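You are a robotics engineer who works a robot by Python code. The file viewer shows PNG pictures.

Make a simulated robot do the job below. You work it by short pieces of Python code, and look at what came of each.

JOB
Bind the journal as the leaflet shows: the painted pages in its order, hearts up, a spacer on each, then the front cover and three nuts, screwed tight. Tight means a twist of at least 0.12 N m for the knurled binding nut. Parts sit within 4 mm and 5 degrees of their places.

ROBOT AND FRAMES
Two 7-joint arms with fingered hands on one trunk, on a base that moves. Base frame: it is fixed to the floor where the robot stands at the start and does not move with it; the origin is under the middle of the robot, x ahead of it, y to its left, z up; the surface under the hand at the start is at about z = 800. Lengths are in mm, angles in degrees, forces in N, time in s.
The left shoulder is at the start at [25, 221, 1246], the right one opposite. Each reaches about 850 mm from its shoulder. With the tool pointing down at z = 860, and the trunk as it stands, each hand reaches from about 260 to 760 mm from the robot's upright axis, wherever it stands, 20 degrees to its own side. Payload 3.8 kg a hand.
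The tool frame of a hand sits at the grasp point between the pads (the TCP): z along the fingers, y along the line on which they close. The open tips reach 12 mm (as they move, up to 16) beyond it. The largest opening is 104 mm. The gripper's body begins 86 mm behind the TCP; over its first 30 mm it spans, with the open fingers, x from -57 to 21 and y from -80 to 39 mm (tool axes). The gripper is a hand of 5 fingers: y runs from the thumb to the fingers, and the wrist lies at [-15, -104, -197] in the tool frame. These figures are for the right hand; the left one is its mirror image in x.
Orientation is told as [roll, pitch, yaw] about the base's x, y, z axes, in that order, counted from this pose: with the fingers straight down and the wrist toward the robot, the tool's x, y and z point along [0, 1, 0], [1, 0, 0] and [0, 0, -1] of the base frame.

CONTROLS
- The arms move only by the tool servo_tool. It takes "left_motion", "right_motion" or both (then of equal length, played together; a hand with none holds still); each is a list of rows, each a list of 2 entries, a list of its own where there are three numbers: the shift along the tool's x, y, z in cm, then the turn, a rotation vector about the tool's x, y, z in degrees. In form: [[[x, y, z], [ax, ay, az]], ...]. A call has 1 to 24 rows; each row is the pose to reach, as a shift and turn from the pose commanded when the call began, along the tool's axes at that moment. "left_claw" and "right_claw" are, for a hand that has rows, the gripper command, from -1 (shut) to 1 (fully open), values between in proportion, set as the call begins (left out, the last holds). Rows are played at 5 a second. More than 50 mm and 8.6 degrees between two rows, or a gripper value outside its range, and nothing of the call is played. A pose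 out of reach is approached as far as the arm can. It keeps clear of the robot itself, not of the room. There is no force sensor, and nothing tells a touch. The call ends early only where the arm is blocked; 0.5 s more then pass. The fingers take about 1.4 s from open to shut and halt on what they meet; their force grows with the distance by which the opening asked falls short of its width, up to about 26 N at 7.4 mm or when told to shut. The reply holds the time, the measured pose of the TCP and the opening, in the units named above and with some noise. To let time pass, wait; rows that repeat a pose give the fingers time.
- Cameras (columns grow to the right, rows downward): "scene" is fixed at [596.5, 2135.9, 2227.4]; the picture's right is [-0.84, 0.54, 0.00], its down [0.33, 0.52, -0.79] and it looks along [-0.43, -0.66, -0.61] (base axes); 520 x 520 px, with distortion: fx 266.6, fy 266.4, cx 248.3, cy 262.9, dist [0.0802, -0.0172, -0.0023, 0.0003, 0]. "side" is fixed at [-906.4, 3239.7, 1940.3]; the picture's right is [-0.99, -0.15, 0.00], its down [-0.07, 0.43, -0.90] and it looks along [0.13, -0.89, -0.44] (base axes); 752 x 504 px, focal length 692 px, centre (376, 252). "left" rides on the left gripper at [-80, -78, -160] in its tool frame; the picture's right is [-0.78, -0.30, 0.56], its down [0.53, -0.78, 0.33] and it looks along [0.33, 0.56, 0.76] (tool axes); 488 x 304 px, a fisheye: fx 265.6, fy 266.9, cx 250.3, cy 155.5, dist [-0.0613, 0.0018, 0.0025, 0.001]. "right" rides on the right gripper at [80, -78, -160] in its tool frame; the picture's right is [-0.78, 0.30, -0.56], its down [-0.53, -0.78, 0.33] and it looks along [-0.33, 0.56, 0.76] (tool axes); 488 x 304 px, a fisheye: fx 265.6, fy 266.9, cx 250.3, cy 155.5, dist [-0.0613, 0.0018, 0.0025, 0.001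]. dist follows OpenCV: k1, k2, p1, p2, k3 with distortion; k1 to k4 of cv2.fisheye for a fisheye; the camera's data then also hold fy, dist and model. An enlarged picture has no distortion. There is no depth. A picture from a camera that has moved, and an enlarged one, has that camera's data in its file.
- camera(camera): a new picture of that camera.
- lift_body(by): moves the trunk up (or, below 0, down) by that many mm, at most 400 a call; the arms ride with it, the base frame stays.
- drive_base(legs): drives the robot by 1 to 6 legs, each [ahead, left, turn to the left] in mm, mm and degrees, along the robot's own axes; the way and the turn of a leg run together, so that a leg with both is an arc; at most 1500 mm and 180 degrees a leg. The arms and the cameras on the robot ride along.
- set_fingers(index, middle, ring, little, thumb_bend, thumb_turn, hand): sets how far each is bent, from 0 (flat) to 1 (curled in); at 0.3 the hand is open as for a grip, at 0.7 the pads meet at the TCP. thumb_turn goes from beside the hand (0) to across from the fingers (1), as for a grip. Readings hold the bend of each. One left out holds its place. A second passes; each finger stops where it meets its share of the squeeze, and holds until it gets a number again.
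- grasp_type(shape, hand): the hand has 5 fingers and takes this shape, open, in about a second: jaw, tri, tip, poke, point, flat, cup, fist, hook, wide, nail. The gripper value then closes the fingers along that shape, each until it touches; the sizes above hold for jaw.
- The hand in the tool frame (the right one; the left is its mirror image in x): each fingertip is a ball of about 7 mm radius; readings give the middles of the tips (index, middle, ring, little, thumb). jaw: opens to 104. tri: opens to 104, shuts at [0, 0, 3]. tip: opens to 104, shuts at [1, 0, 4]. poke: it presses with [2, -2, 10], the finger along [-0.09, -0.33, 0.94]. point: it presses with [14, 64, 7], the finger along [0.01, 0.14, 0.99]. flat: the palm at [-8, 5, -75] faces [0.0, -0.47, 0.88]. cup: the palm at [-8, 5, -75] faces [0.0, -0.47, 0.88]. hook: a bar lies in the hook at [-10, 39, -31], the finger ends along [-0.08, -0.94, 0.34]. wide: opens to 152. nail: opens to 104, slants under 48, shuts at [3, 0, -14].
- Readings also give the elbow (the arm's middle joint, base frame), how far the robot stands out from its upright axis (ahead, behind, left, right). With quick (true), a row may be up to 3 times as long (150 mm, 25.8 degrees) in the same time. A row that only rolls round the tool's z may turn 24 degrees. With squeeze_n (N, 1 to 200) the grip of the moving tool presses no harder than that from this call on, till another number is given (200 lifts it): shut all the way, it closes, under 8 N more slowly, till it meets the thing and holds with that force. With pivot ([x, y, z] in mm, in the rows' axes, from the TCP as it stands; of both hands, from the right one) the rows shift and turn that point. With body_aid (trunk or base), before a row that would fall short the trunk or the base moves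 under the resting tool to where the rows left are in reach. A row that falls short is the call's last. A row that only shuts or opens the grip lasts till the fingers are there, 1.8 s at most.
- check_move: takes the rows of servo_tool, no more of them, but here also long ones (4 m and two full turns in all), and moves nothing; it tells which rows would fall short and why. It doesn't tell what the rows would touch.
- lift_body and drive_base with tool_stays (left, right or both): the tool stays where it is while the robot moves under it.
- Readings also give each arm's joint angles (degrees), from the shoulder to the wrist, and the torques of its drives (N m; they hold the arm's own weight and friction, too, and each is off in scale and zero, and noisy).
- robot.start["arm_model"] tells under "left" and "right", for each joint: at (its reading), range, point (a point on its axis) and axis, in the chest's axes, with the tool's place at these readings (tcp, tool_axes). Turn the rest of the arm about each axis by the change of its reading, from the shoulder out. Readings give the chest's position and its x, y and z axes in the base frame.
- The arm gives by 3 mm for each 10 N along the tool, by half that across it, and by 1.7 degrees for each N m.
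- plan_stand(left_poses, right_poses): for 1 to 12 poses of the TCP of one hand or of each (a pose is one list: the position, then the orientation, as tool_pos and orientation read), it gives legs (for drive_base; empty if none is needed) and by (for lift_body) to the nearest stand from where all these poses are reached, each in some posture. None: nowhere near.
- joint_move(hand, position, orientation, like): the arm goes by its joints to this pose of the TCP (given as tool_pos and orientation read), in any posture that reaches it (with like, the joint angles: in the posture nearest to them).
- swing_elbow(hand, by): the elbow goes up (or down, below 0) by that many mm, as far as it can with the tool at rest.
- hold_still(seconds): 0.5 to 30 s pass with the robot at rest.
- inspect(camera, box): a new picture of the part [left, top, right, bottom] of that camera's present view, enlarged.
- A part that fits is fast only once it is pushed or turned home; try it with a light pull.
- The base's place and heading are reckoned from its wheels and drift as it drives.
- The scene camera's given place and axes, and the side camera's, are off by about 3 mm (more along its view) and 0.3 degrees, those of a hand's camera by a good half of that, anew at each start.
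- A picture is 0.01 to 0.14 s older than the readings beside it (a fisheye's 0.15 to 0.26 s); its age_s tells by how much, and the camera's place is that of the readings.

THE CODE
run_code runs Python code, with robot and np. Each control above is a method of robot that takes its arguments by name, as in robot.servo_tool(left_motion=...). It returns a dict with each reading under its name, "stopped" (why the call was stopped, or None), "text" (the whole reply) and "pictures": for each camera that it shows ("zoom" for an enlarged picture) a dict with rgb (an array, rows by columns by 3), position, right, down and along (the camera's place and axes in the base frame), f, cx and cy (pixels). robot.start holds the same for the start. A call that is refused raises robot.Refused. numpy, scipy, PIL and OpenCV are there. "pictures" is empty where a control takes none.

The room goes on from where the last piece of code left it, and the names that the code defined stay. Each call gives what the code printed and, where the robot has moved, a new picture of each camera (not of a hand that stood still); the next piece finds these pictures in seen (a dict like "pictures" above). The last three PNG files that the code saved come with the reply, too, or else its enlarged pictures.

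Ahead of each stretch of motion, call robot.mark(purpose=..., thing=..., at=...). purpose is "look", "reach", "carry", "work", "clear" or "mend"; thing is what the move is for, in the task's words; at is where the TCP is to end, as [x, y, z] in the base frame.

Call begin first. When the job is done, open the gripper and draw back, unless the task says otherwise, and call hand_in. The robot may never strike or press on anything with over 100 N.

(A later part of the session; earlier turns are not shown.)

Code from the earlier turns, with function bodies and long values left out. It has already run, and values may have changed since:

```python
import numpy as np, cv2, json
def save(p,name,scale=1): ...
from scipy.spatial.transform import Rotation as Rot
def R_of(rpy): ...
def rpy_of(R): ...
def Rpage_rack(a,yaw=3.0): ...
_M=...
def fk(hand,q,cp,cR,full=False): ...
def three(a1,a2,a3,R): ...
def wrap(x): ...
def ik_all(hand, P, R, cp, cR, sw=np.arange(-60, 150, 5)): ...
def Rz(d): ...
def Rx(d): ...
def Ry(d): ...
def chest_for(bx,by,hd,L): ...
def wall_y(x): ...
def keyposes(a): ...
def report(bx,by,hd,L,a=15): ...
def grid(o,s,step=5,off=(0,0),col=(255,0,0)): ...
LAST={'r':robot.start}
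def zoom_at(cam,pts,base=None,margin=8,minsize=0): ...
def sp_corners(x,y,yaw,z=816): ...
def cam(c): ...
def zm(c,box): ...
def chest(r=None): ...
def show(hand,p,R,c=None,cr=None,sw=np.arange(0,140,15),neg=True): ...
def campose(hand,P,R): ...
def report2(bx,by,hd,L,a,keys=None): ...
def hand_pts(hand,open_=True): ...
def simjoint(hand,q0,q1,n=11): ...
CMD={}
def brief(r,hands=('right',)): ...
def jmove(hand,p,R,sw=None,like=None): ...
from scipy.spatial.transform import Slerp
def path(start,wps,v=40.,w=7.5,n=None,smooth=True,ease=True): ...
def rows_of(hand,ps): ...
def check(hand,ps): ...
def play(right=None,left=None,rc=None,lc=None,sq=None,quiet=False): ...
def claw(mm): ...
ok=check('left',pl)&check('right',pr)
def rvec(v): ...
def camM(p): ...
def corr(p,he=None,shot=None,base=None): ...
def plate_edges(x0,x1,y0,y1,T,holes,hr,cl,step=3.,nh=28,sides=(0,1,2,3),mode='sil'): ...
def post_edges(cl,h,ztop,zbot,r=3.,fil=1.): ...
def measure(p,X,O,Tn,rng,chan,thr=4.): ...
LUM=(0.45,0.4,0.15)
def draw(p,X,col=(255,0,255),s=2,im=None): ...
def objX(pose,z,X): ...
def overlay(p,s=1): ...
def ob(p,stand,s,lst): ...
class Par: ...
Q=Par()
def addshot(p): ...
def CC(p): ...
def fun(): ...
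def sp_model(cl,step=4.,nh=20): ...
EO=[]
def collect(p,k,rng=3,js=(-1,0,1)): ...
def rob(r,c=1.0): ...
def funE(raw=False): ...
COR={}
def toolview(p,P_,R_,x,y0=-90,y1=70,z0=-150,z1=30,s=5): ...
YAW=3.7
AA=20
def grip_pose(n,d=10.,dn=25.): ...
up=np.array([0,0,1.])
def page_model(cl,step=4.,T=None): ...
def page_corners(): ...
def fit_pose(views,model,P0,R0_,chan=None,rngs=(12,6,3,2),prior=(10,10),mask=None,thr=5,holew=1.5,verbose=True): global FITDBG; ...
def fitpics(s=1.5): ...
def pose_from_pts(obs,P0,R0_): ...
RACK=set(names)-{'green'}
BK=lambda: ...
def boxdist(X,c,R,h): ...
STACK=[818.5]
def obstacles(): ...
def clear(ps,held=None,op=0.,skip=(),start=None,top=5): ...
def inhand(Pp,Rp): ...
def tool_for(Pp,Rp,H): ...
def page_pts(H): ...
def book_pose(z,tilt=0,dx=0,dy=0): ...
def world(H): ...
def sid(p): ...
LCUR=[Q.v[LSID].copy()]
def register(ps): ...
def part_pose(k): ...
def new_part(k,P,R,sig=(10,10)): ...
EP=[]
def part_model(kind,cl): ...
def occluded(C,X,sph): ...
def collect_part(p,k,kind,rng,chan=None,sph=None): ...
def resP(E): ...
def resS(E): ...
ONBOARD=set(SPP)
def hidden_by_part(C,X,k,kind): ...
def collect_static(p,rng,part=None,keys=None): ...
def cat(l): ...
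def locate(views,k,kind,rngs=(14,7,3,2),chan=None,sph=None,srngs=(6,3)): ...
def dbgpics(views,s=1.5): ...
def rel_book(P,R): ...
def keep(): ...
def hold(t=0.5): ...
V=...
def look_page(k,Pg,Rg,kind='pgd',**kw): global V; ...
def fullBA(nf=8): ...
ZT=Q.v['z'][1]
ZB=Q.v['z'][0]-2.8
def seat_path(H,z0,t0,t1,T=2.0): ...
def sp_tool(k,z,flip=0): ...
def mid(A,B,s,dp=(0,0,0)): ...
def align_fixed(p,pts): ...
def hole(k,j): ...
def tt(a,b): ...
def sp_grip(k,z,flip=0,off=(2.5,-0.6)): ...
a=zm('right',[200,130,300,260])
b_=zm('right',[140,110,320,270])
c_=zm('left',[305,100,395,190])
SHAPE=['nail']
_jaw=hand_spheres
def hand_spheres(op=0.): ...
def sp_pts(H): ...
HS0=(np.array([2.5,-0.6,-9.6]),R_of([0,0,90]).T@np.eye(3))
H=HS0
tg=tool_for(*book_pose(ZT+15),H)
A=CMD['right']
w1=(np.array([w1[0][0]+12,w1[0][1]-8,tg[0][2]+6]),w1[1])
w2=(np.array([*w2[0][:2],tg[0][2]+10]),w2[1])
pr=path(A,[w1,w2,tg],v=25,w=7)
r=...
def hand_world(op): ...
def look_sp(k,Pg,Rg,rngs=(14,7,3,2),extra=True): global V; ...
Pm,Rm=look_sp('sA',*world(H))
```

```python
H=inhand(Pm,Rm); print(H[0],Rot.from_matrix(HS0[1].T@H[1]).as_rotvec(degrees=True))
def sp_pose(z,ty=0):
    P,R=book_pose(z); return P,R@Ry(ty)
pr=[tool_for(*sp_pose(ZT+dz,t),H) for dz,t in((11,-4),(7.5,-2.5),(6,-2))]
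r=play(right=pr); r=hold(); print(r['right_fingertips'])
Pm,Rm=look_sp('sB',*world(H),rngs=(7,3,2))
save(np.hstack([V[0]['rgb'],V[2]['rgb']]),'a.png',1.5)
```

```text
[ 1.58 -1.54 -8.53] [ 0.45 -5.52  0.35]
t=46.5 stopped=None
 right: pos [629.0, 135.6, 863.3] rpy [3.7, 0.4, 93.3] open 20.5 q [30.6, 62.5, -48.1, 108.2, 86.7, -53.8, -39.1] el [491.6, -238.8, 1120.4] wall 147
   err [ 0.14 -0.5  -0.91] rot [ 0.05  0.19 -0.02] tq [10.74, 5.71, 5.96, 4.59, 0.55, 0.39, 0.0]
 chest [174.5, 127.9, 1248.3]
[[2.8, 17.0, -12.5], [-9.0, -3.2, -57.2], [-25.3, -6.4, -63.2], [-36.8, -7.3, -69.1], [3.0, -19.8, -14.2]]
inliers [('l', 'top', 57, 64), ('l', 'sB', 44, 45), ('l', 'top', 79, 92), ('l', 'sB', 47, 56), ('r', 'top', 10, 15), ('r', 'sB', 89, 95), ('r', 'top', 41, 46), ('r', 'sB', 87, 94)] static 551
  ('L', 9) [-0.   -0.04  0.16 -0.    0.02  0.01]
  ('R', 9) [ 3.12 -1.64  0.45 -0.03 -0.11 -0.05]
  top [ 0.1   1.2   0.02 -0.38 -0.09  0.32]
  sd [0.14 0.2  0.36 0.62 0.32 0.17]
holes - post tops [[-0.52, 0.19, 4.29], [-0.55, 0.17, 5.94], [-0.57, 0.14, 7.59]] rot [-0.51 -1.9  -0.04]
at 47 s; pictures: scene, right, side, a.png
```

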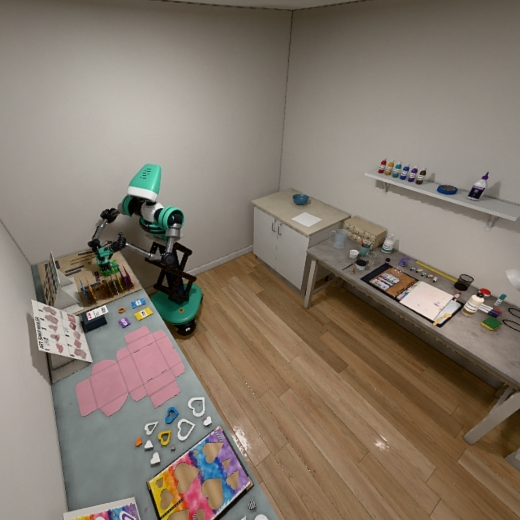

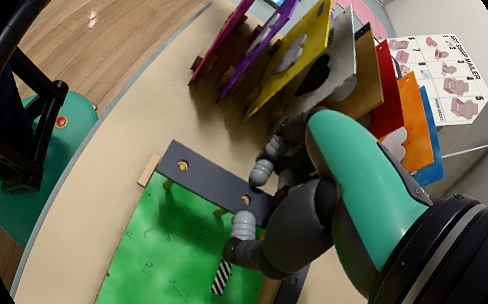

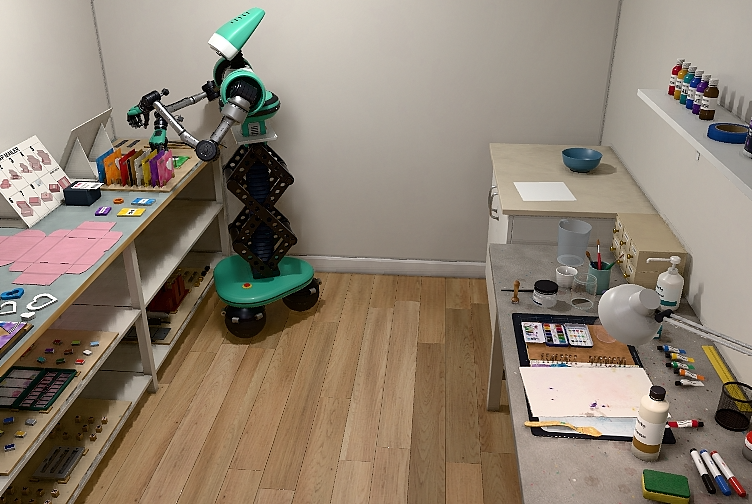

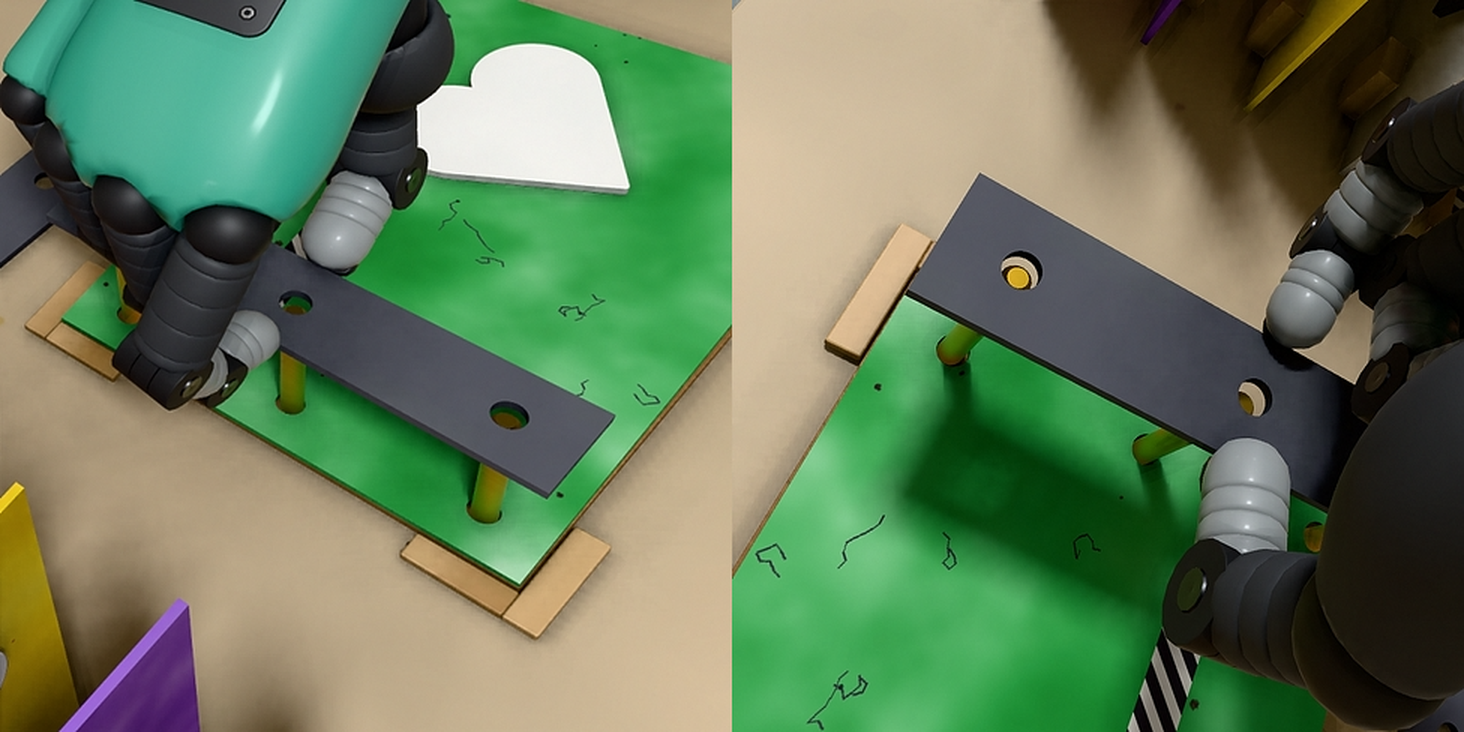

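```python
H=inhand(Pm,Rm)
pr=[tool_for(*sp_pose(ZT+dz,-2),H) for dz in(3.5,0.5,-3,-8,-14,-20)]
r=play(right=pr); print(r['right_fingertips'],r['right_opening'])
Pm,Rm=look_sp('sC',*world(H),rngs=(7,3,2))
a=zm('side',[140,130,180,165]); b_=zm('scene',[90,255,122,287])
save(np.hstack([V[0]['rgb'],V[2]['rgb']]),'a.png',1.5); save(a,'b.png',1.5); save(b_,'c.png',1.5)
```

```text
t=48.6 stopped=None
 right: pos [629.4, 135.5, 837.2] rpy [3.3, 0.0, 93.3] open 19.7 q [28.7, 60.8, -49.0, 105.4, 86.0, -51.3, -42.0] el [490.3, -240.4, 1110.2] wall 145
   err [-0.03 -0.54 -1.08] rot [-0.05 -0.12 -0.07] tq [9.78, 6.65, 5.51, 4.98, 0.56, 0.43, -0.09]
 chest [174.6, 128.0, 1248.3]
[[2.8, 17.0, -12.5], [-9.0, -3.2, -57.2], [-25.0, -4.8, -64.3], [-36.7, -6.2, -69.1], [2.9, -19.1, -14.1]] 19.7
inliers [('l', 'top', 54, 58), ('l', 'sC', 46, 53), ('l', 'top', 77, 87), ('l', 'sC', 31, 58), ('r', 'sC', 28, 34), ('r', 'sC', 26, 39)] static 567
  ('L', 10) [ 0.08 -0.14 -0.33 -0.   -0.01 -0.  ]
  ('R', 10) [ 0.14  1.09  0.57  0.03 -0.   -0.  ]
  top [ 0.33  1.09 -0.23 -0.4  -0.15  0.29]
  sd [0.22 0.23 0.38 1.23 0.41 0.27]
holes - post tops [[0.32, 2.15, -20.4], [0.06, 2.61, -15.36], [-0.2, 3.06, -10.33]] rot [-11.45  -5.84  -0.06]
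at 49 s; pictures: scene, right, side, a.png, b.png, c.png
```

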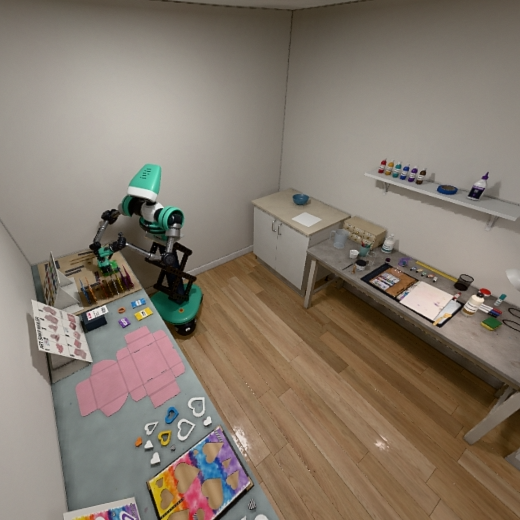

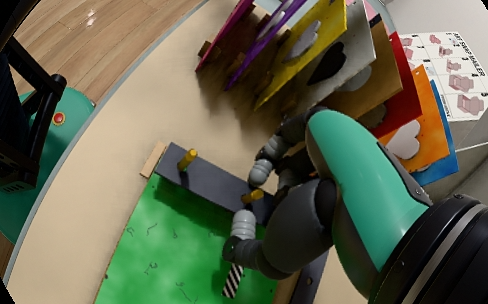

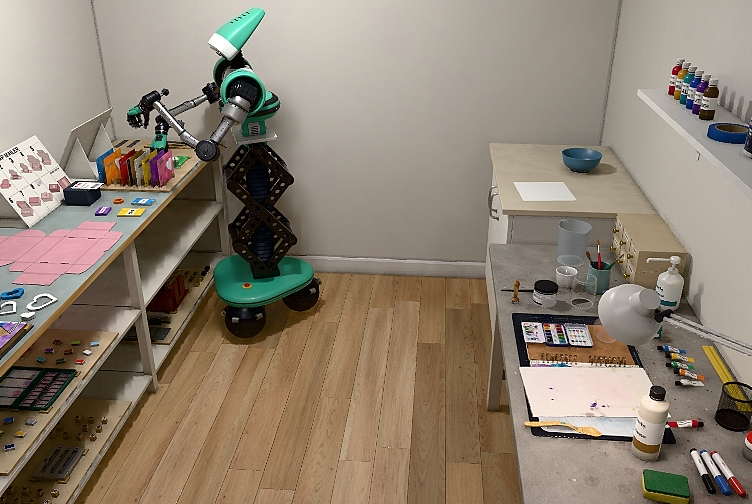

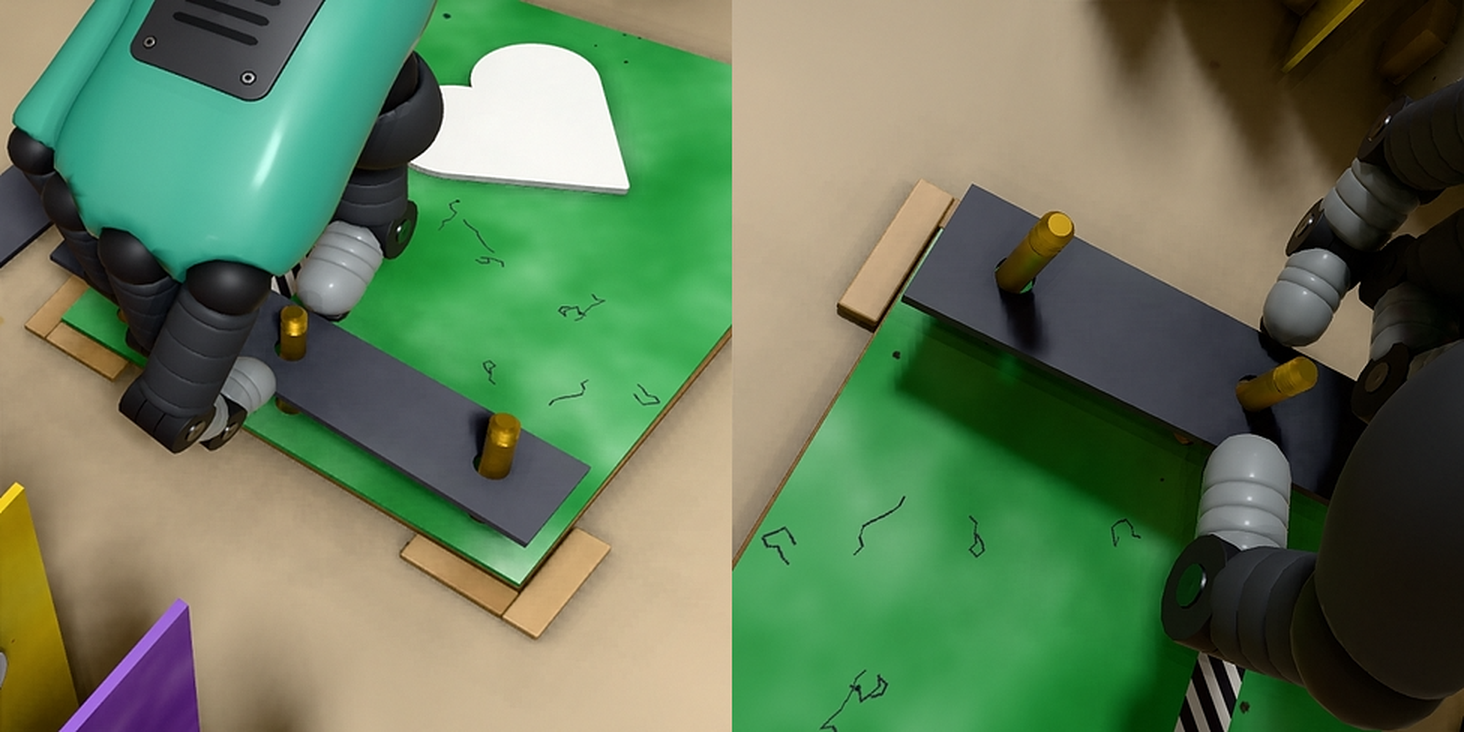

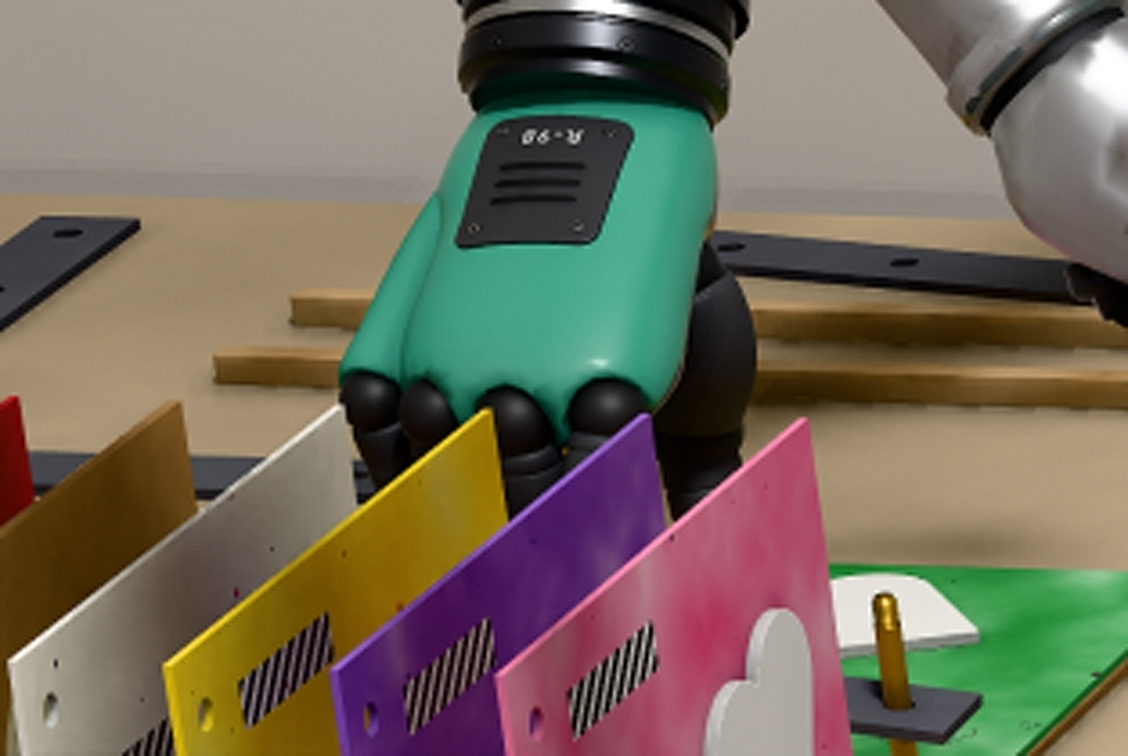

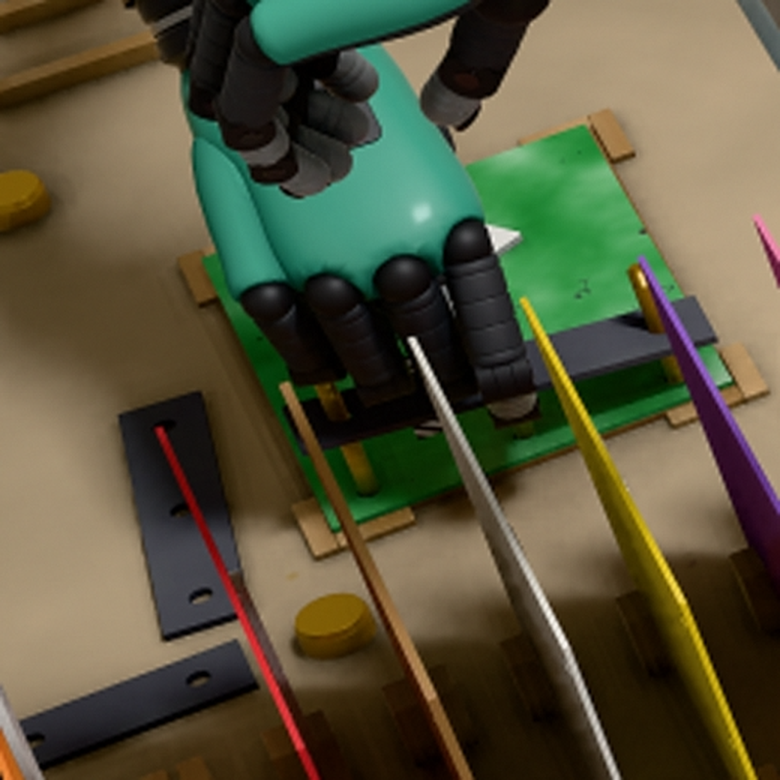

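```python
pr=[tool_for(*sp_pose(ZT+dz,t),H) for dz,t in((-26,-2.7),(-32,-3.5),(-37,-4.3),(-40.5,-4.6))]
r=play(right=pr); print(r['right_fingertips'],r['right_opening'])
a=zm('right',[125,110,300,260])
robot.mark(purpose='clear',thing='spacer',at=[630,135,885])
r=play(right=[CMD['right']],rc=claw(35)); print(r['right_fingertips'],r['right_opening'])
b_=zm('right',[125,110,300,260])
save(np.hstack([a['rgb'],b_['rgb'],zm('left',[355,150,440,235])['rgb']]),'a.png',1.3)
```

```text
t=49.7 stopped=None
 right: pos [629.4, 136.9, 820.7] rpy [0.3, -0.2, 93.3] open 19.7 q [28.3, 60.8, -51.6, 105.0, 83.1, -46.9, -42.8] el [485.0, -236.7, 1109.5] wall 149
   err [-0.41  0.83  2.83] rot [ 0.16 -0.51 -0.07] tq [6.87, 6.7, 3.29, 3.62, 0.19, 0.07, 0.08]
 chest [171.6, 129.1, 1248.7]
[[2.8, 17.0, -12.5], [-9.0, -3.2, -57.2], [-25.0, -4.8, -64.3], [-36.5, -5.0, -69.8], [2.9, -19.1, -14.1]] 19.7
t=51.2 stopped=None
 right: pos [629.4, 134.6, 818.8] rpy [0.6, -0.1, 93.3] open 35.2 q [28.1, 60.7, -51.6, 104.7, 83.3, -46.7, -42.9] el [484.8, -237.8, 1108.3] wall 148
   err [-0.41 -1.47  0.93] rot [ 0.04 -0.22 -0.07] tq [10.15, 6.16, 5.87, 3.88, 0.29, 0.69, -0.1]
 chest [173.2, 128.7, 1247.6]
[[2.3, 24.6, -13.8], [-9.0, -4.4, -48.7], [-24.2, -5.3, -57.7], [-36.2, -8.8, -60.3], [1.7, -25.0, -14.9]] 35.2
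at 51 s; pictures: scene, right, side, a.png
```

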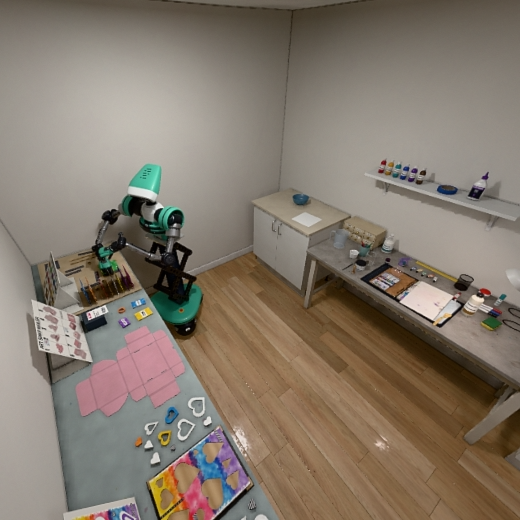

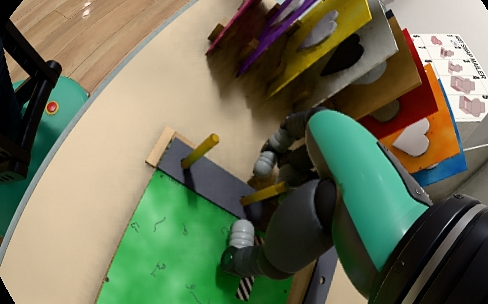

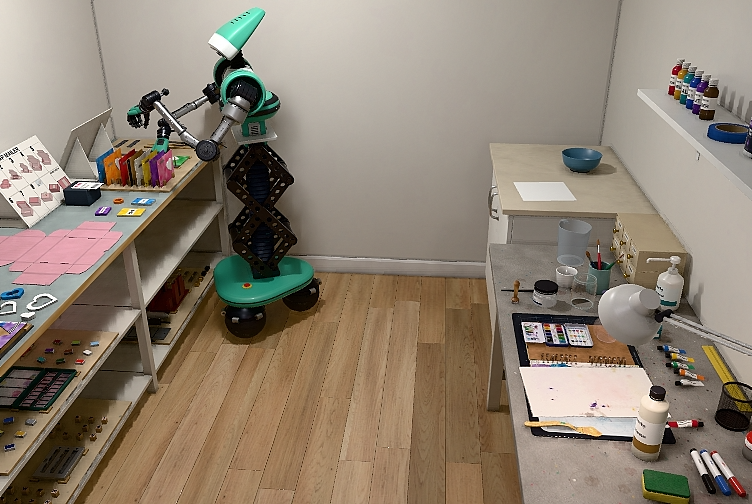

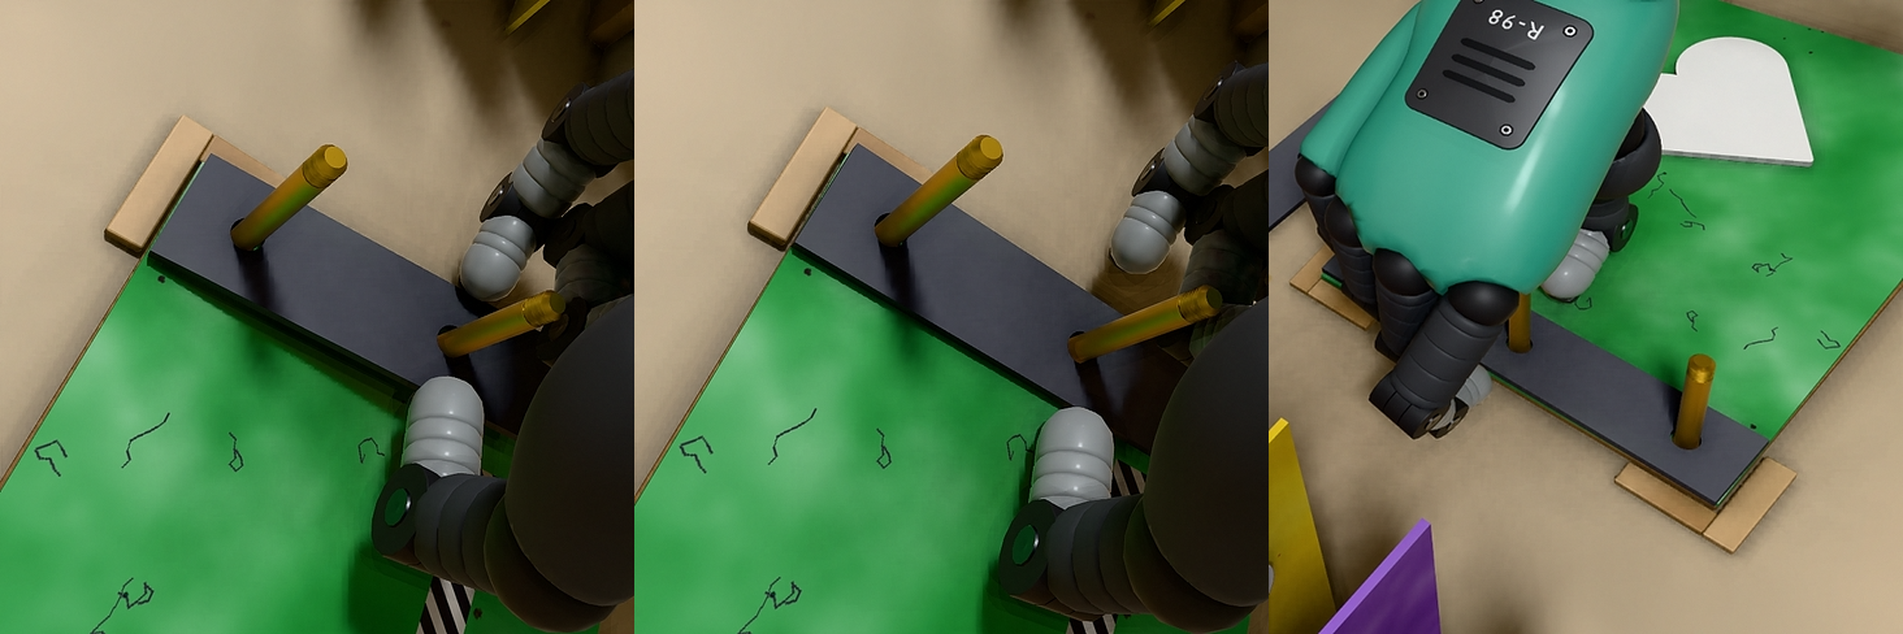

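```python
STACK[0]+=2.8
PRER=6.
def grip_pose(n,d=10.,dn=25.):
    G=COR[n]+Rz(YAW)@np.array([0.3,d,0]); G[2]=944.7-dn
    return G,Rz(YAW)@Ry(-PRER)@Rpage_rack(AA,0)
back=Rz(YAW)@np.array([0,-1.,0])
def to_page(n):
    G,RG=grip_pose(n); A=CMD['right']; pre=(G+back*78+up*32,RG)
    w0=(np.array([A[0][0],A[0][1],ZT+12]),A[1]); w1=mid(w0,pre,0.5,(0,-12,8))
    pr=path(A,[w0,w1,pre],v=30,w=8); return pr,pre
G,RG=grip_pose('purple'); print('normal in tool',RG.T@Rz(YAW)@np.array([-1,0,0]))
robot.mark(purpose='reach',thing='purple page',at=[*map(float,G)])
pr,pre=to_page('purple'); clear(pr[2:],op=35,start=pr[1])
SHAPE[0]='jaw'; clear([pre],op=104,start=pre); SHAPE[0]='nail'
if check('right',pr):
    r=play(right=pr)
    r=robot.grasp_type(shape='jaw',hand='right'); LAST['r']=r; SHAPE[0]='jaw'; print(r['right_fingertips'])
```

```text
normal in tool [ 0.1  -0.99 -0.04]
clear: hand-post0 21@0.2, hand-post1 38@0.2, hand-post-1 46@0.2, hand-yellow 48@0.2, hand-white 53@1.0
clear: hand-post0 50@0.2, hand-post1 54@0.2, hand-white 58@0.2, hand-pink 60@0.2, hand-yellow 60@0.2
check 17 every row is in reach
t=55.1 stopped=None
 right: pos [580.3, 173.0, 952.6] rpy [69.9, -6.1, 3.6] open 34.3 q [-35.7, 49.4, -6.6, 132.0, 140.5, 6.7, -34.9] el [307.8, -295.7, 1075.6] wall 100
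   err [1.08 1.03 0.9 ] rot [-0.09 -0.11 -0.11] tq [2.08, 4.82, 3.15, 7.83, 0.0, -0.39, -0.09]
 chest [173.5, 129.7, 1246.5]
[[5.2, 55.5, 3.6], [-11.1, 55.6, 3.9], [-26.8, 52.9, 0.9], [-42.5, 46.4, -14.4], [1.5, -59.4, 2.2]]
at 56 s; pictures: scene, right, side
```

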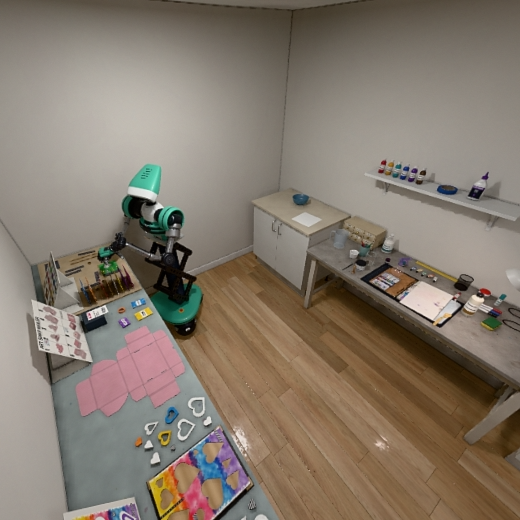

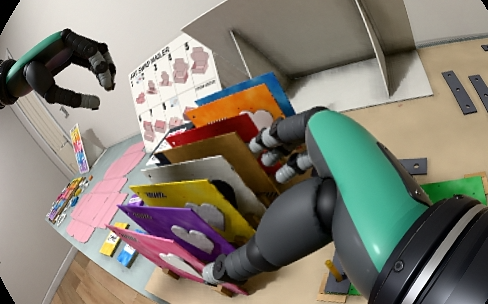

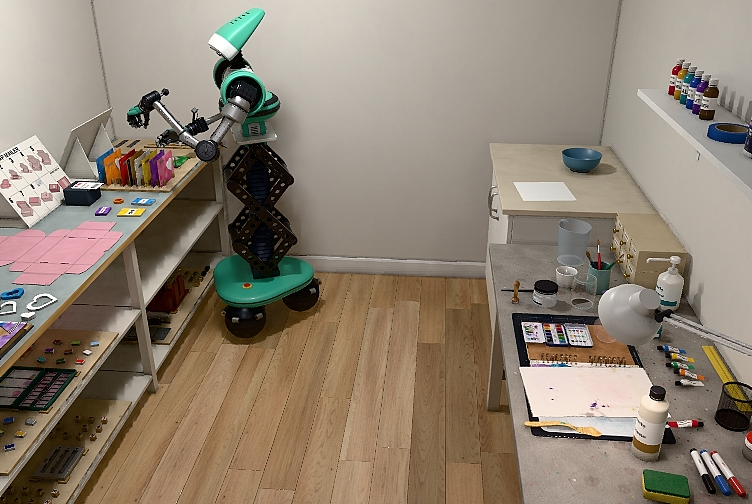

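```python
def approach_page(n,**kw):
    global G,RG
    G,RG=grip_pose(n,**kw); A=CMD['right']
    a=path(A,[(G-RG[:,2]*30,RG)],n=7); b=[(G-RG[:,2]*d,RG) for d in(19,9,3,0)]
    pr=a+b
    if check('right',pr):
        r=play(right=pr,rc=claw(10)); print(r['right_fingertips'])
        bl=cam('left'); a=zoom_at('left',[G],bl,32); b=zm('right',[190,140,290,250]); c_=zoom_at('scene',[G],None,18)
        save(np.hstack([a['rgb'],b['rgb'],c_['rgb'][:488]]),'a.png')
approach_page('purple')
```

```text
check 11 every row is in reach
t=58.7 stopped=None
 right: pos [574.3, 250.1, 918.9] rpy [69.8, -6.0, 3.7] open 10.7 q [-15.1, 42.6, -29.2, 123.2, 138.8, 15.1, -39.5] el [344.5, -241.5, 1022.1] wall 153
   err [ 0.11  0.29 -0.8 ] rot [-0.2  -0.01 -0.02] tq [4.47, 2.74, 1.86, 7.96, -0.16, -0.4, -0.12]
 chest [173.5, 129.6, 1246.6]
[[5.8, 11.8, 4.4], [-11.2, 12.2, 4.4], [-26.8, 13.2, -0.3], [-42.8, 15.1, -12.6], [0.6, -13.5, 3.1]]
at 59 s; pictures: scene, right, side, a.png
```

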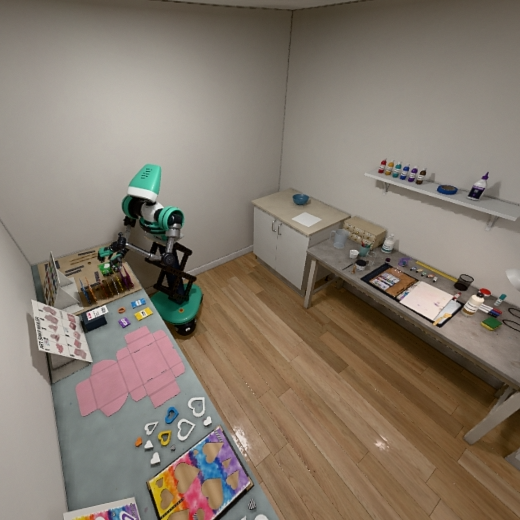

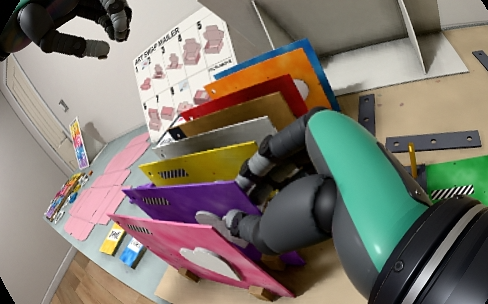

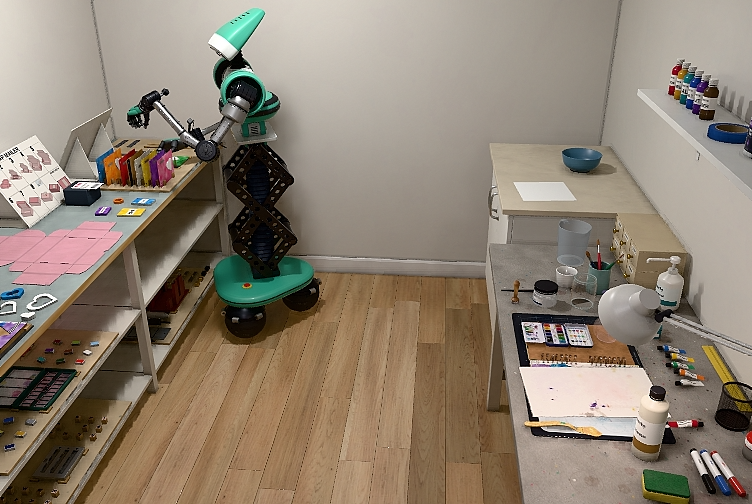

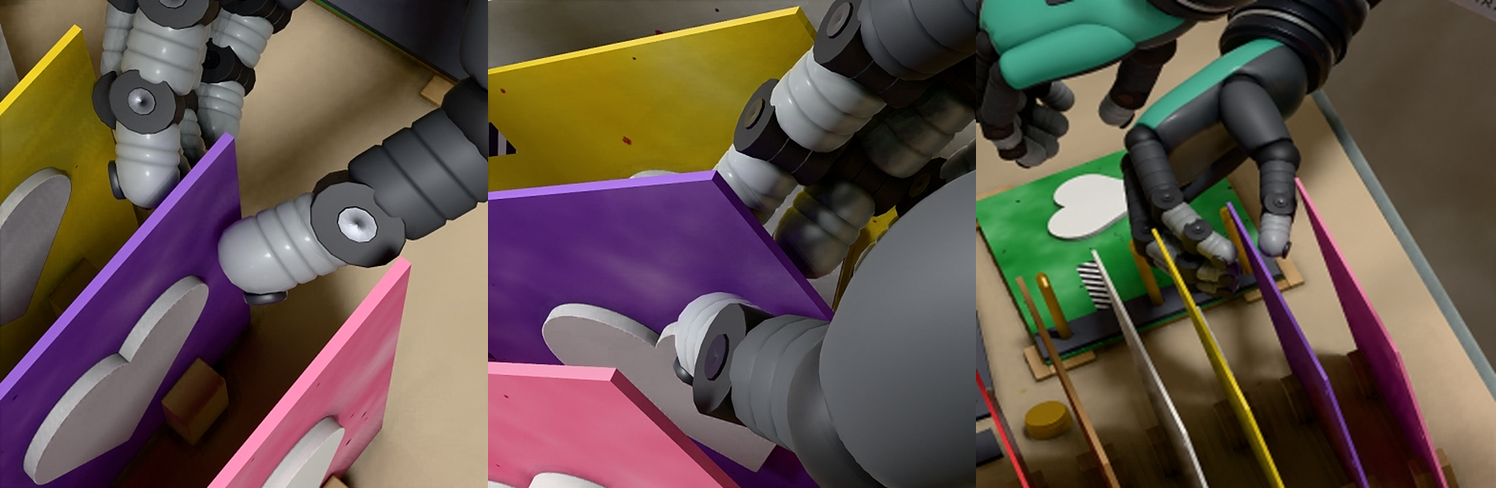

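```python
P3,R3=part_pose('green3'); Rt_=R_of([57.8,79.1,-10.7]); HP=(Rt_.T@(P3-np.array([677.15,-18.44,880.21])),Rt_.T@R3); print(HP[0],HP[1][:,2])
def carry_path(hz=22,H=None):
    H=H or HP
    hov=tool_for(*book_pose(ZT+hz,2),H); out=(G+back*198+up*76,RG)
    wps=[(G+up*22+back*2,RG),(G+back*28+up*56,RG),(G+back*105+up*73,RG),out,(hov[0]*0.6+out[0]*0.4+[0,0,22],Slerp([0,1],Rot.from_matrix([RG,hov[1]]))(0.6).as_matrix()),hov]
    a=path(CMD['right'],wps,v=30,w=7.5); return [(G+up*6,RG)]+a
def carry_page(n,go=True,hz=22):
    pr=carry_path(hz); RACK.discard(n)
    c1=clear(pr[4:],page_pts(HP),start=pr[3],top=7)
    if check('right',pr) and c1>5 and go:
        robot.mark(purpose='carry',thing='front cover' if n=='cover' else n+' page',at=[678,-17,float(STACK[0]+35)])
        r=play(right=[CMD['right']],rc=-1,sq=200,quiet=True); print(r['right_fingertips'])
        r=play(right=pr); r=hold(); print(r['right_fingertips']); return True
    return False
ok=carry_page('purple')
if ok:
    H=HP; Pm,Rm=look_page('pA',*world(H),rngs=(22,12,6,3,2)); save(dbgpics(V),'a.png')
```

```text
[ 11.53  -8.42 160.32] [ 0.15 -0.99 -0.05]
clear: part-post-1 21@18.0, part-post0 21@18.0, part-post1 21@18.0, part-pink 26@4.0, part-blocks 32@0.2, part-yellow 36@0.2, hand-board 37@18.0
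check 22 every row is in reach
[[6.3, 3.1, 3.7], [-11.6, 3.9, 2.7], [-27.7, 2.1, 1.0], [-43.1, 3.5, -12.1], [0.9, -9.6, 2.3]]
!!! time: 63.0
left_tool_pos: [619.9, 321.6, 1081.5]
left_orientation: [-15.0, -14.9, -19.9]
left_opening: 11.6
left_shape: jaw
left_bend: [0.65, 0.66, 0.65, 0.65, 0.65, 1.0]
left_fingertips: [[-6.0, 13.3, 4.7], [11.0, 12.4, 3.4], [26.9, 14.3, -0.7], [43.2, 17.0, -12.3], [0.5, -13.5, 3.2]]
left_joint angles: [36.5, 13.2, -23.1, 112.0, 51.1, -83.6, 2.9]
left_joint torques: [12.76, -0.84, 3.68, 4.65, 0.32, 0.92, -0.03]
left_elbow: [256.5, 474.7, 1021.5]
right_tool_pos: [611.7, 24.2, 982.6]
right_orientation: [69.7, 20.1, 2.6]
right_opening: 0.1
right_shape: jaw
right_bend: [0.68, 0.71, 0.72, 0.72, 0.71, 1.0]
right_fingertips: [[4.6, 5.9, 4.7], [-10.6, 2.7, 1.5], [-28.4, -0.8, 0.4], [-41.7, 1.6, -13.5], [0.8, -5.7, 1.8]]
right_joint angles: [-66.0, 51.0, 41.7, 130.5, 113.4, -26.4, 31.7]
right_joint torques: [0.46, 2.9, 4.66, 5.48, 0.47, 0.53, -0.11]
right_elbow: [272.7, -333.4, 1166.3]
right joints allow a turn about the tool's z of: [150.0, -200.0]
trunk travel left (down, up): [-318.0, 138.0]
robot x, y, heading: [188.6, 135.8, 25.4]
stands out: [537.0, 393.0, 341.0, 531.0]
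chest position: [173.2, 129.9, 1246.9]
chest axes: [[0.9031, 0.4263, -0.0519], [-0.4269, 0.9043, -0.0003], [0.0468, 0.0224, 0.9986]]
stopped in row 15 (right hand): the arm was blocked; the commanded pose is now the measured one
Traceback (most recent call last):
  File "code58", line 15, in <module>
    ok=carry_page('purple')
  File "code58", line 13, in carry_page
    r=play(right=pr); r=hold(); print(r['right_fingertips']); return True
  File "code25", line 42, in play
    print('!!!',r['text']); raise RuntimeError('stopped')
                            ^^^^^^^^^^^^^^^^^^^^^^^^^^^^^
RuntimeError: stopped
at 63 s; pictures: scene, right, side
```

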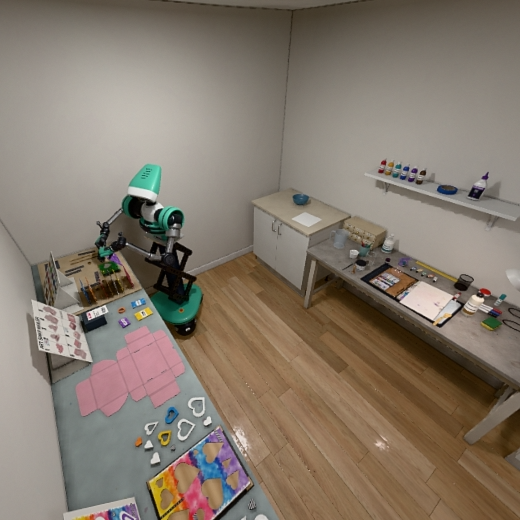

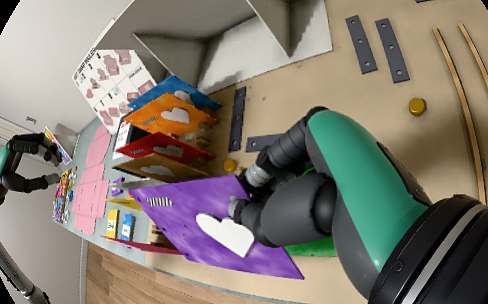

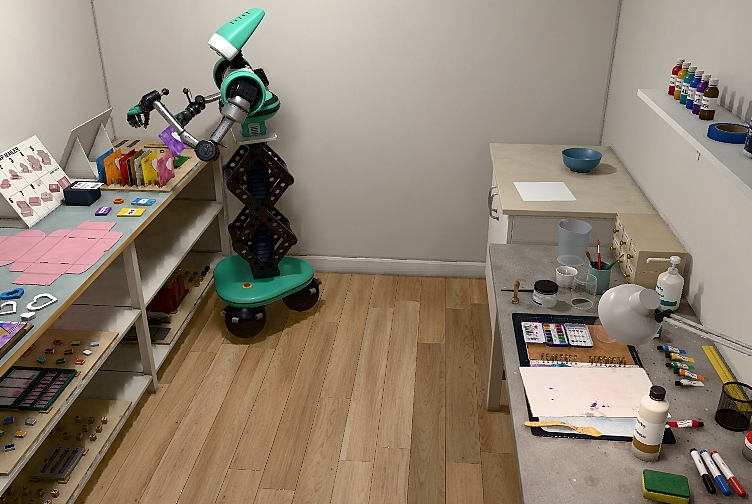

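```python
r=LAST['r']; CMD['right']=(np.array(r['right_tool_pos']),R_of(r['right_orientation']))
el=np.array(r['right_elbow'])
a=zoom_at('scene',[el],None,24); b_=zoom_at('side',[el],None,40)
save(a,'a.png',1.6); save(b_,'b.png',1.4)
P,R,pts,axs=fk('right',r['right_joint angles'],*chest(),True); print(pts,axs[3])
for t in (pr,): pass
show('right',*CMD['right'],sw=[15,30,45,60,75,90,100])
```

```text
[[ 274.04    9.19 1245.08]
 [ 303.49  -53.2  1245.09]
 [ 285.98 -136.74 1225.27]
 [ 270.52 -333.39 1164.02]
 [ 364.56 -295.62 1123.75]
 [ 538.83 -167.44 1069.74]
 [ 562.64 -125.1  1044.07]] [ 0.47 -0.3   0.83]
   15 [-17  -2  44 130  71 -87  34] m 14 el [238 -98 962] wall 302
   30 [-26   9  40 130  78 -75  38] m 14 el [ 223 -162  985] wall 239
   45 [-35  20  37 130  85 -62  40] m 14 el [ 220 -222 1020] wall 179
   60 [-45  31  36 130  93 -49  40] m 14 el [ 229 -273 1066] wall 128
   75 [-55  43  38 130 103 -36  37] m 11 el [ 249 -313 1119] wall 87
   75 [ 125  137 -142  130  103  -36   37] m 5 el [ 249 -313 1119] wall 87
   90 [ 111  127 -137  130  118  -24   28] m 10 el [ 279 -338 1177] wall 60
   100 [  98  120 -129  130  137  -17   13] m 14 el [ 304 -345 1215] wall 51
at 63 s; pictures: a.png, b.png
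```

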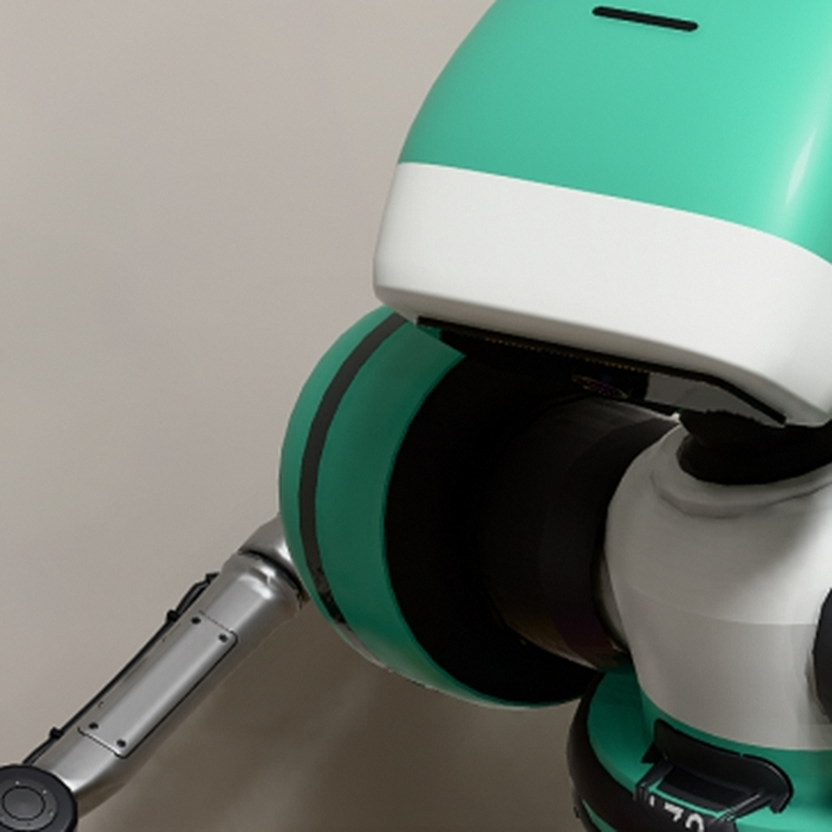

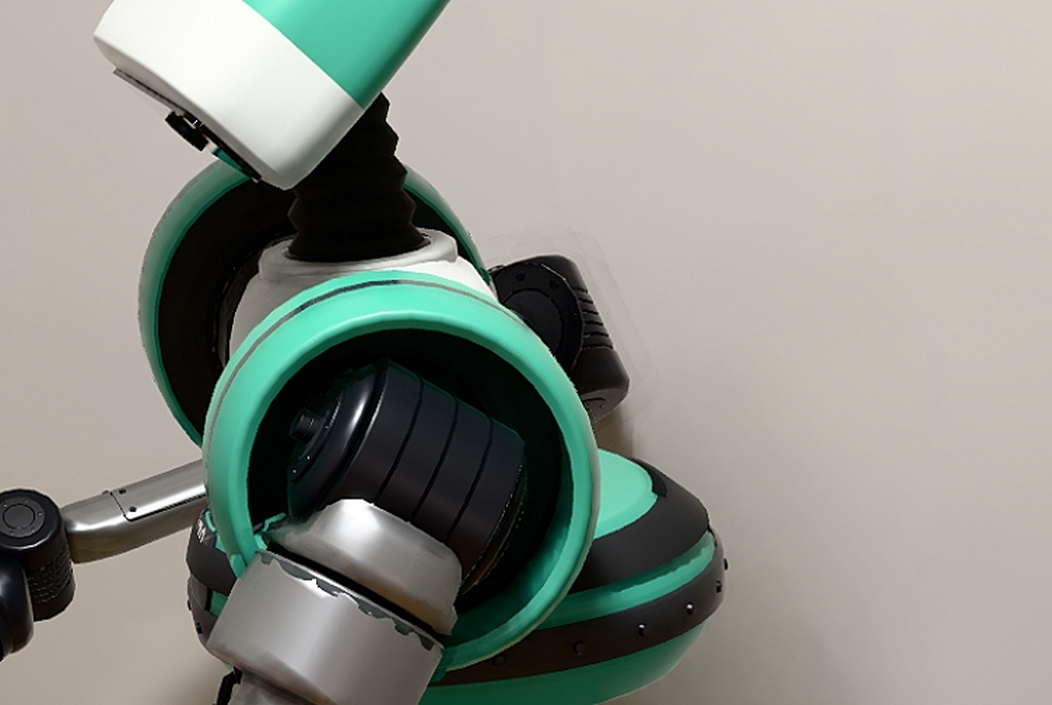

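```python
print([ (i+1,p.round(0).tolist(),round(Rot.from_matrix(RG.T@R).magnitude()*57.3)) for i,(p,R) in enumerate([(G+up*6,RG)]+path((G,RG),[(G+up*22+back*2,RG),(G+back*28+up*56,RG),(G+back*105+up*73,RG),(G+back*198+up*76,RG),(tool_for(*book_pose(ZT+22,2),HP)[0]*0.6+(G+back*198+up*76)*0.4+[0,0,22],Slerp([0,1],Rot.from_matrix([RG,tool_for(*book_pose(ZT+22,2),HP)[1]]))(0.6).as_matrix()),tool_for(*book_pose(ZT+22,2),HP)],v=30,w=7.5)) if i>9])
def simarm(q0,ps,start=None,W=np.ones(7),kn=0.,qr=None,lam=1e-3,sub=3,hand='right',ch=None,kl=0.):
    c,cr=ch or chest(); q=np.array(q0,float); rg=_M[hand][3]; P0,R0_=fk(hand,q,c,cr); out=[]
    start=start or (P0,R0_); dP=P0-start[0]; prev=start
    qr=rg.mean(1) if qr is None else qr
    for P1,R1 in ps:
        sl=Slerp([0,1],Rot.from_matrix([prev[1],R1]))
        for s in np.arange(1,sub+1)/sub:
            Pt=prev[0]*(1-s)+P1*s+dP; Rt=sl(s).as_matrix()
            for it in range(3):
                P,R,pts,ax=fk(hand,q,c,cr,True); J=np.vstack([np.cross(ax,P-pts).T/1000,ax.T])
                e=np.r_[(Pt-P)/1000,Rot.from_matrix(Rt@R.T).as_rotvec()]
                Jp=(J*W).T@np.linalg.inv((J*W)@J.T+lam**2*np.eye(6)); dq=Jp@e
                if it==0:
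                    u=(q-rg.mean(1))/(rg[:,1]-rg[:,0])*2
                    dq+=(np.eye(7)-Jp@J)@(kn*np.radians(qr-q)-kl*u**5)/sub
                q=q+np.degrees(dq)
        prev=(P1,R1); out.append((q.copy(),fk(hand,q,c,cr,True)[2][3]))
    return out
Rr20=Rpage_rack(20); Rg=Rpage_rack(20,3.7); Gg=np.array([753.5,261.4,920.7])
hov1=(np.array([673.71,-20.07,908.78]),R_of([59.77,80.85,-7.91])); out1=(Gg+back*200+up*68,Rg); s3=(Gg+up*38+back*12,Rg)
Rrel=R_of([-0.9,61.1,-67.5]); rel=(np.array([678.7,-51.1,847.7]),Rrel); t3=sp_tool('S3',885)
spA=(np.array([785.3,69.5,831.9]),t3[1]); spB=(np.array([630.35,135.3,872.2]),R_of([0,0,93.66])); spC=(np.array([629.8,136,817.9]),R_of([0.6,0,93.3])); preP=(G+back*78+up*32,RG); w0=(np.array([629.8,136,ZT+12]),spC[1])
DATA=[([-20.4,43.6,9.3,121.3,76.2,-25.5,43.9],(np.array([700,130,1000.]),Rr20),path((np.array([700,130,1000.]),Rr20),[([754,200,941],Rr20)],n=12),[1.5,35.4,-9.6,101.8,71.6,-23.4,38.9]),
([1.5,35.4,-9.6,101.8,71.6,-23.4,38.9],(np.array([754,200,941.]),Rr20),path((np.array([754,200,941.]),Rr20),[(Gg,Rg)],n=6),[8.3,26.4,-15.5,95.0,61.6,-22.9,41.3]),
([7.2,27.5,-11.3,101.4,57.4,-28.6,47.4],s3,path(s3,[(Gg+back*110+up*58,Rg),out1,mid(out1,hov1,.65,(0,0,22)),hov1],v=32,w=7),[-12.4,66.1,1.3,87.0,117.4,-75.4,71.8]),
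([-6.2,73.2,-11.1,91.6,97.5,-70.1,88.2],rel,path(rel,[mid(rel,t3,.35,(0,-15,35)),t3],v=35,w=7.8),[28.3,56.0,-38.3,105.5,27.7,-69.3,58.4]),
([25.8,53.3,-41.1,99.4,23.1,-62.6,59.9],spA,path(spA,[spB],n=14),[29.8,64.8,-47.7,111.5,84.4,-51.0,-38.6]),
([28.1,60.7,-51.6,104.7,83.3,-46.7,-42.9],spC,path(spC,[w0,mid(w0,preP,.5,(0,-12,8)),preP],v=30,w=8),[-35.7,49.4,-6.6,132.0,140.5,6.7,-34.9]),
([-35.7,49.4,-6.6,132.0,140.5,6.7,-34.9],preP,path(preP,[(G,RG)],n=11),[-15.1,42.6,-29.2,123.2,138.8,15.1,-39.5])]
for kn in(0,0.02):
  print(kn)
  for q0,s,ps,q1 in DATA: print('  ',(simarm(q0,ps,s,kn=kn)[-1][0]-q1).round(1))
```

```text
[(11, [594.0, 38.0, 993.0], 11), (12, [601.0, 32.0, 989.0], 19), (13, [610.0, 27.0, 983.0], 26), (14, [619.0, 22.0, 976.0], 34), (15, [628.0, 17.0, 968.0], 41), (16, [637.0, 13.0, 960.0], 48), (17, [645.0, 7.0, 952.0], 56), (18, [652.0, 1.0, 941.0], 63), (19, [660.0, -5.0, 927.0], 70), (20, [667.0, -12.0, 912.0], 78), (21, [674.0, -16.0, 899.0], 84), (22, [677.0, -19.0, 893.0], 87)]
0
   [ 0.   0.1 -0.  -0.1  0.4  0.  -0.3]
   [ 0.1  0.2 -0.1  0.1  0.6 -0.1 -0.3]
   [ 0.1 -0.5  0.4 -0.3 -0.3 -0.5 -0.1]
   [ 0.4  0.4 -0.5  0.1  0.3  0.2  0.3]
   [ 3.2  1.  -3.8 -0.   1.2  1.2  0.4]
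   [ -0.5  -2.8   1.1  -0.3  19.   -1.7 -20.6]
   [-0.2 -0.3  0.4  0.2  1.5 -0.2 -1.6]
0.02
   [ 0.1  0.4 -0.3 -0.1  0.4  0.3 -0. ]
   [ 0.2  0.5 -0.4  0.1  0.6  0.2  0.1]
   [ 0.8 -5.4  4.5 -0.3 -5.9 -4.5  1.8]
   [-0.7 -0.4  1.1  0.1 -0.2 -0.2 -0.6]
   [ 0.2 -0.1 -0.1 -0.   0.1 -0.3  0.2]
   [-0.  -0.1 -0.1 -0.3 -1.4 -0.3  1.4]
   [ 4.5  5.1 -5.7  0.2 -8.1  3.8 12.5]
at 63 s; pictures: none, as the robot has not moved
```

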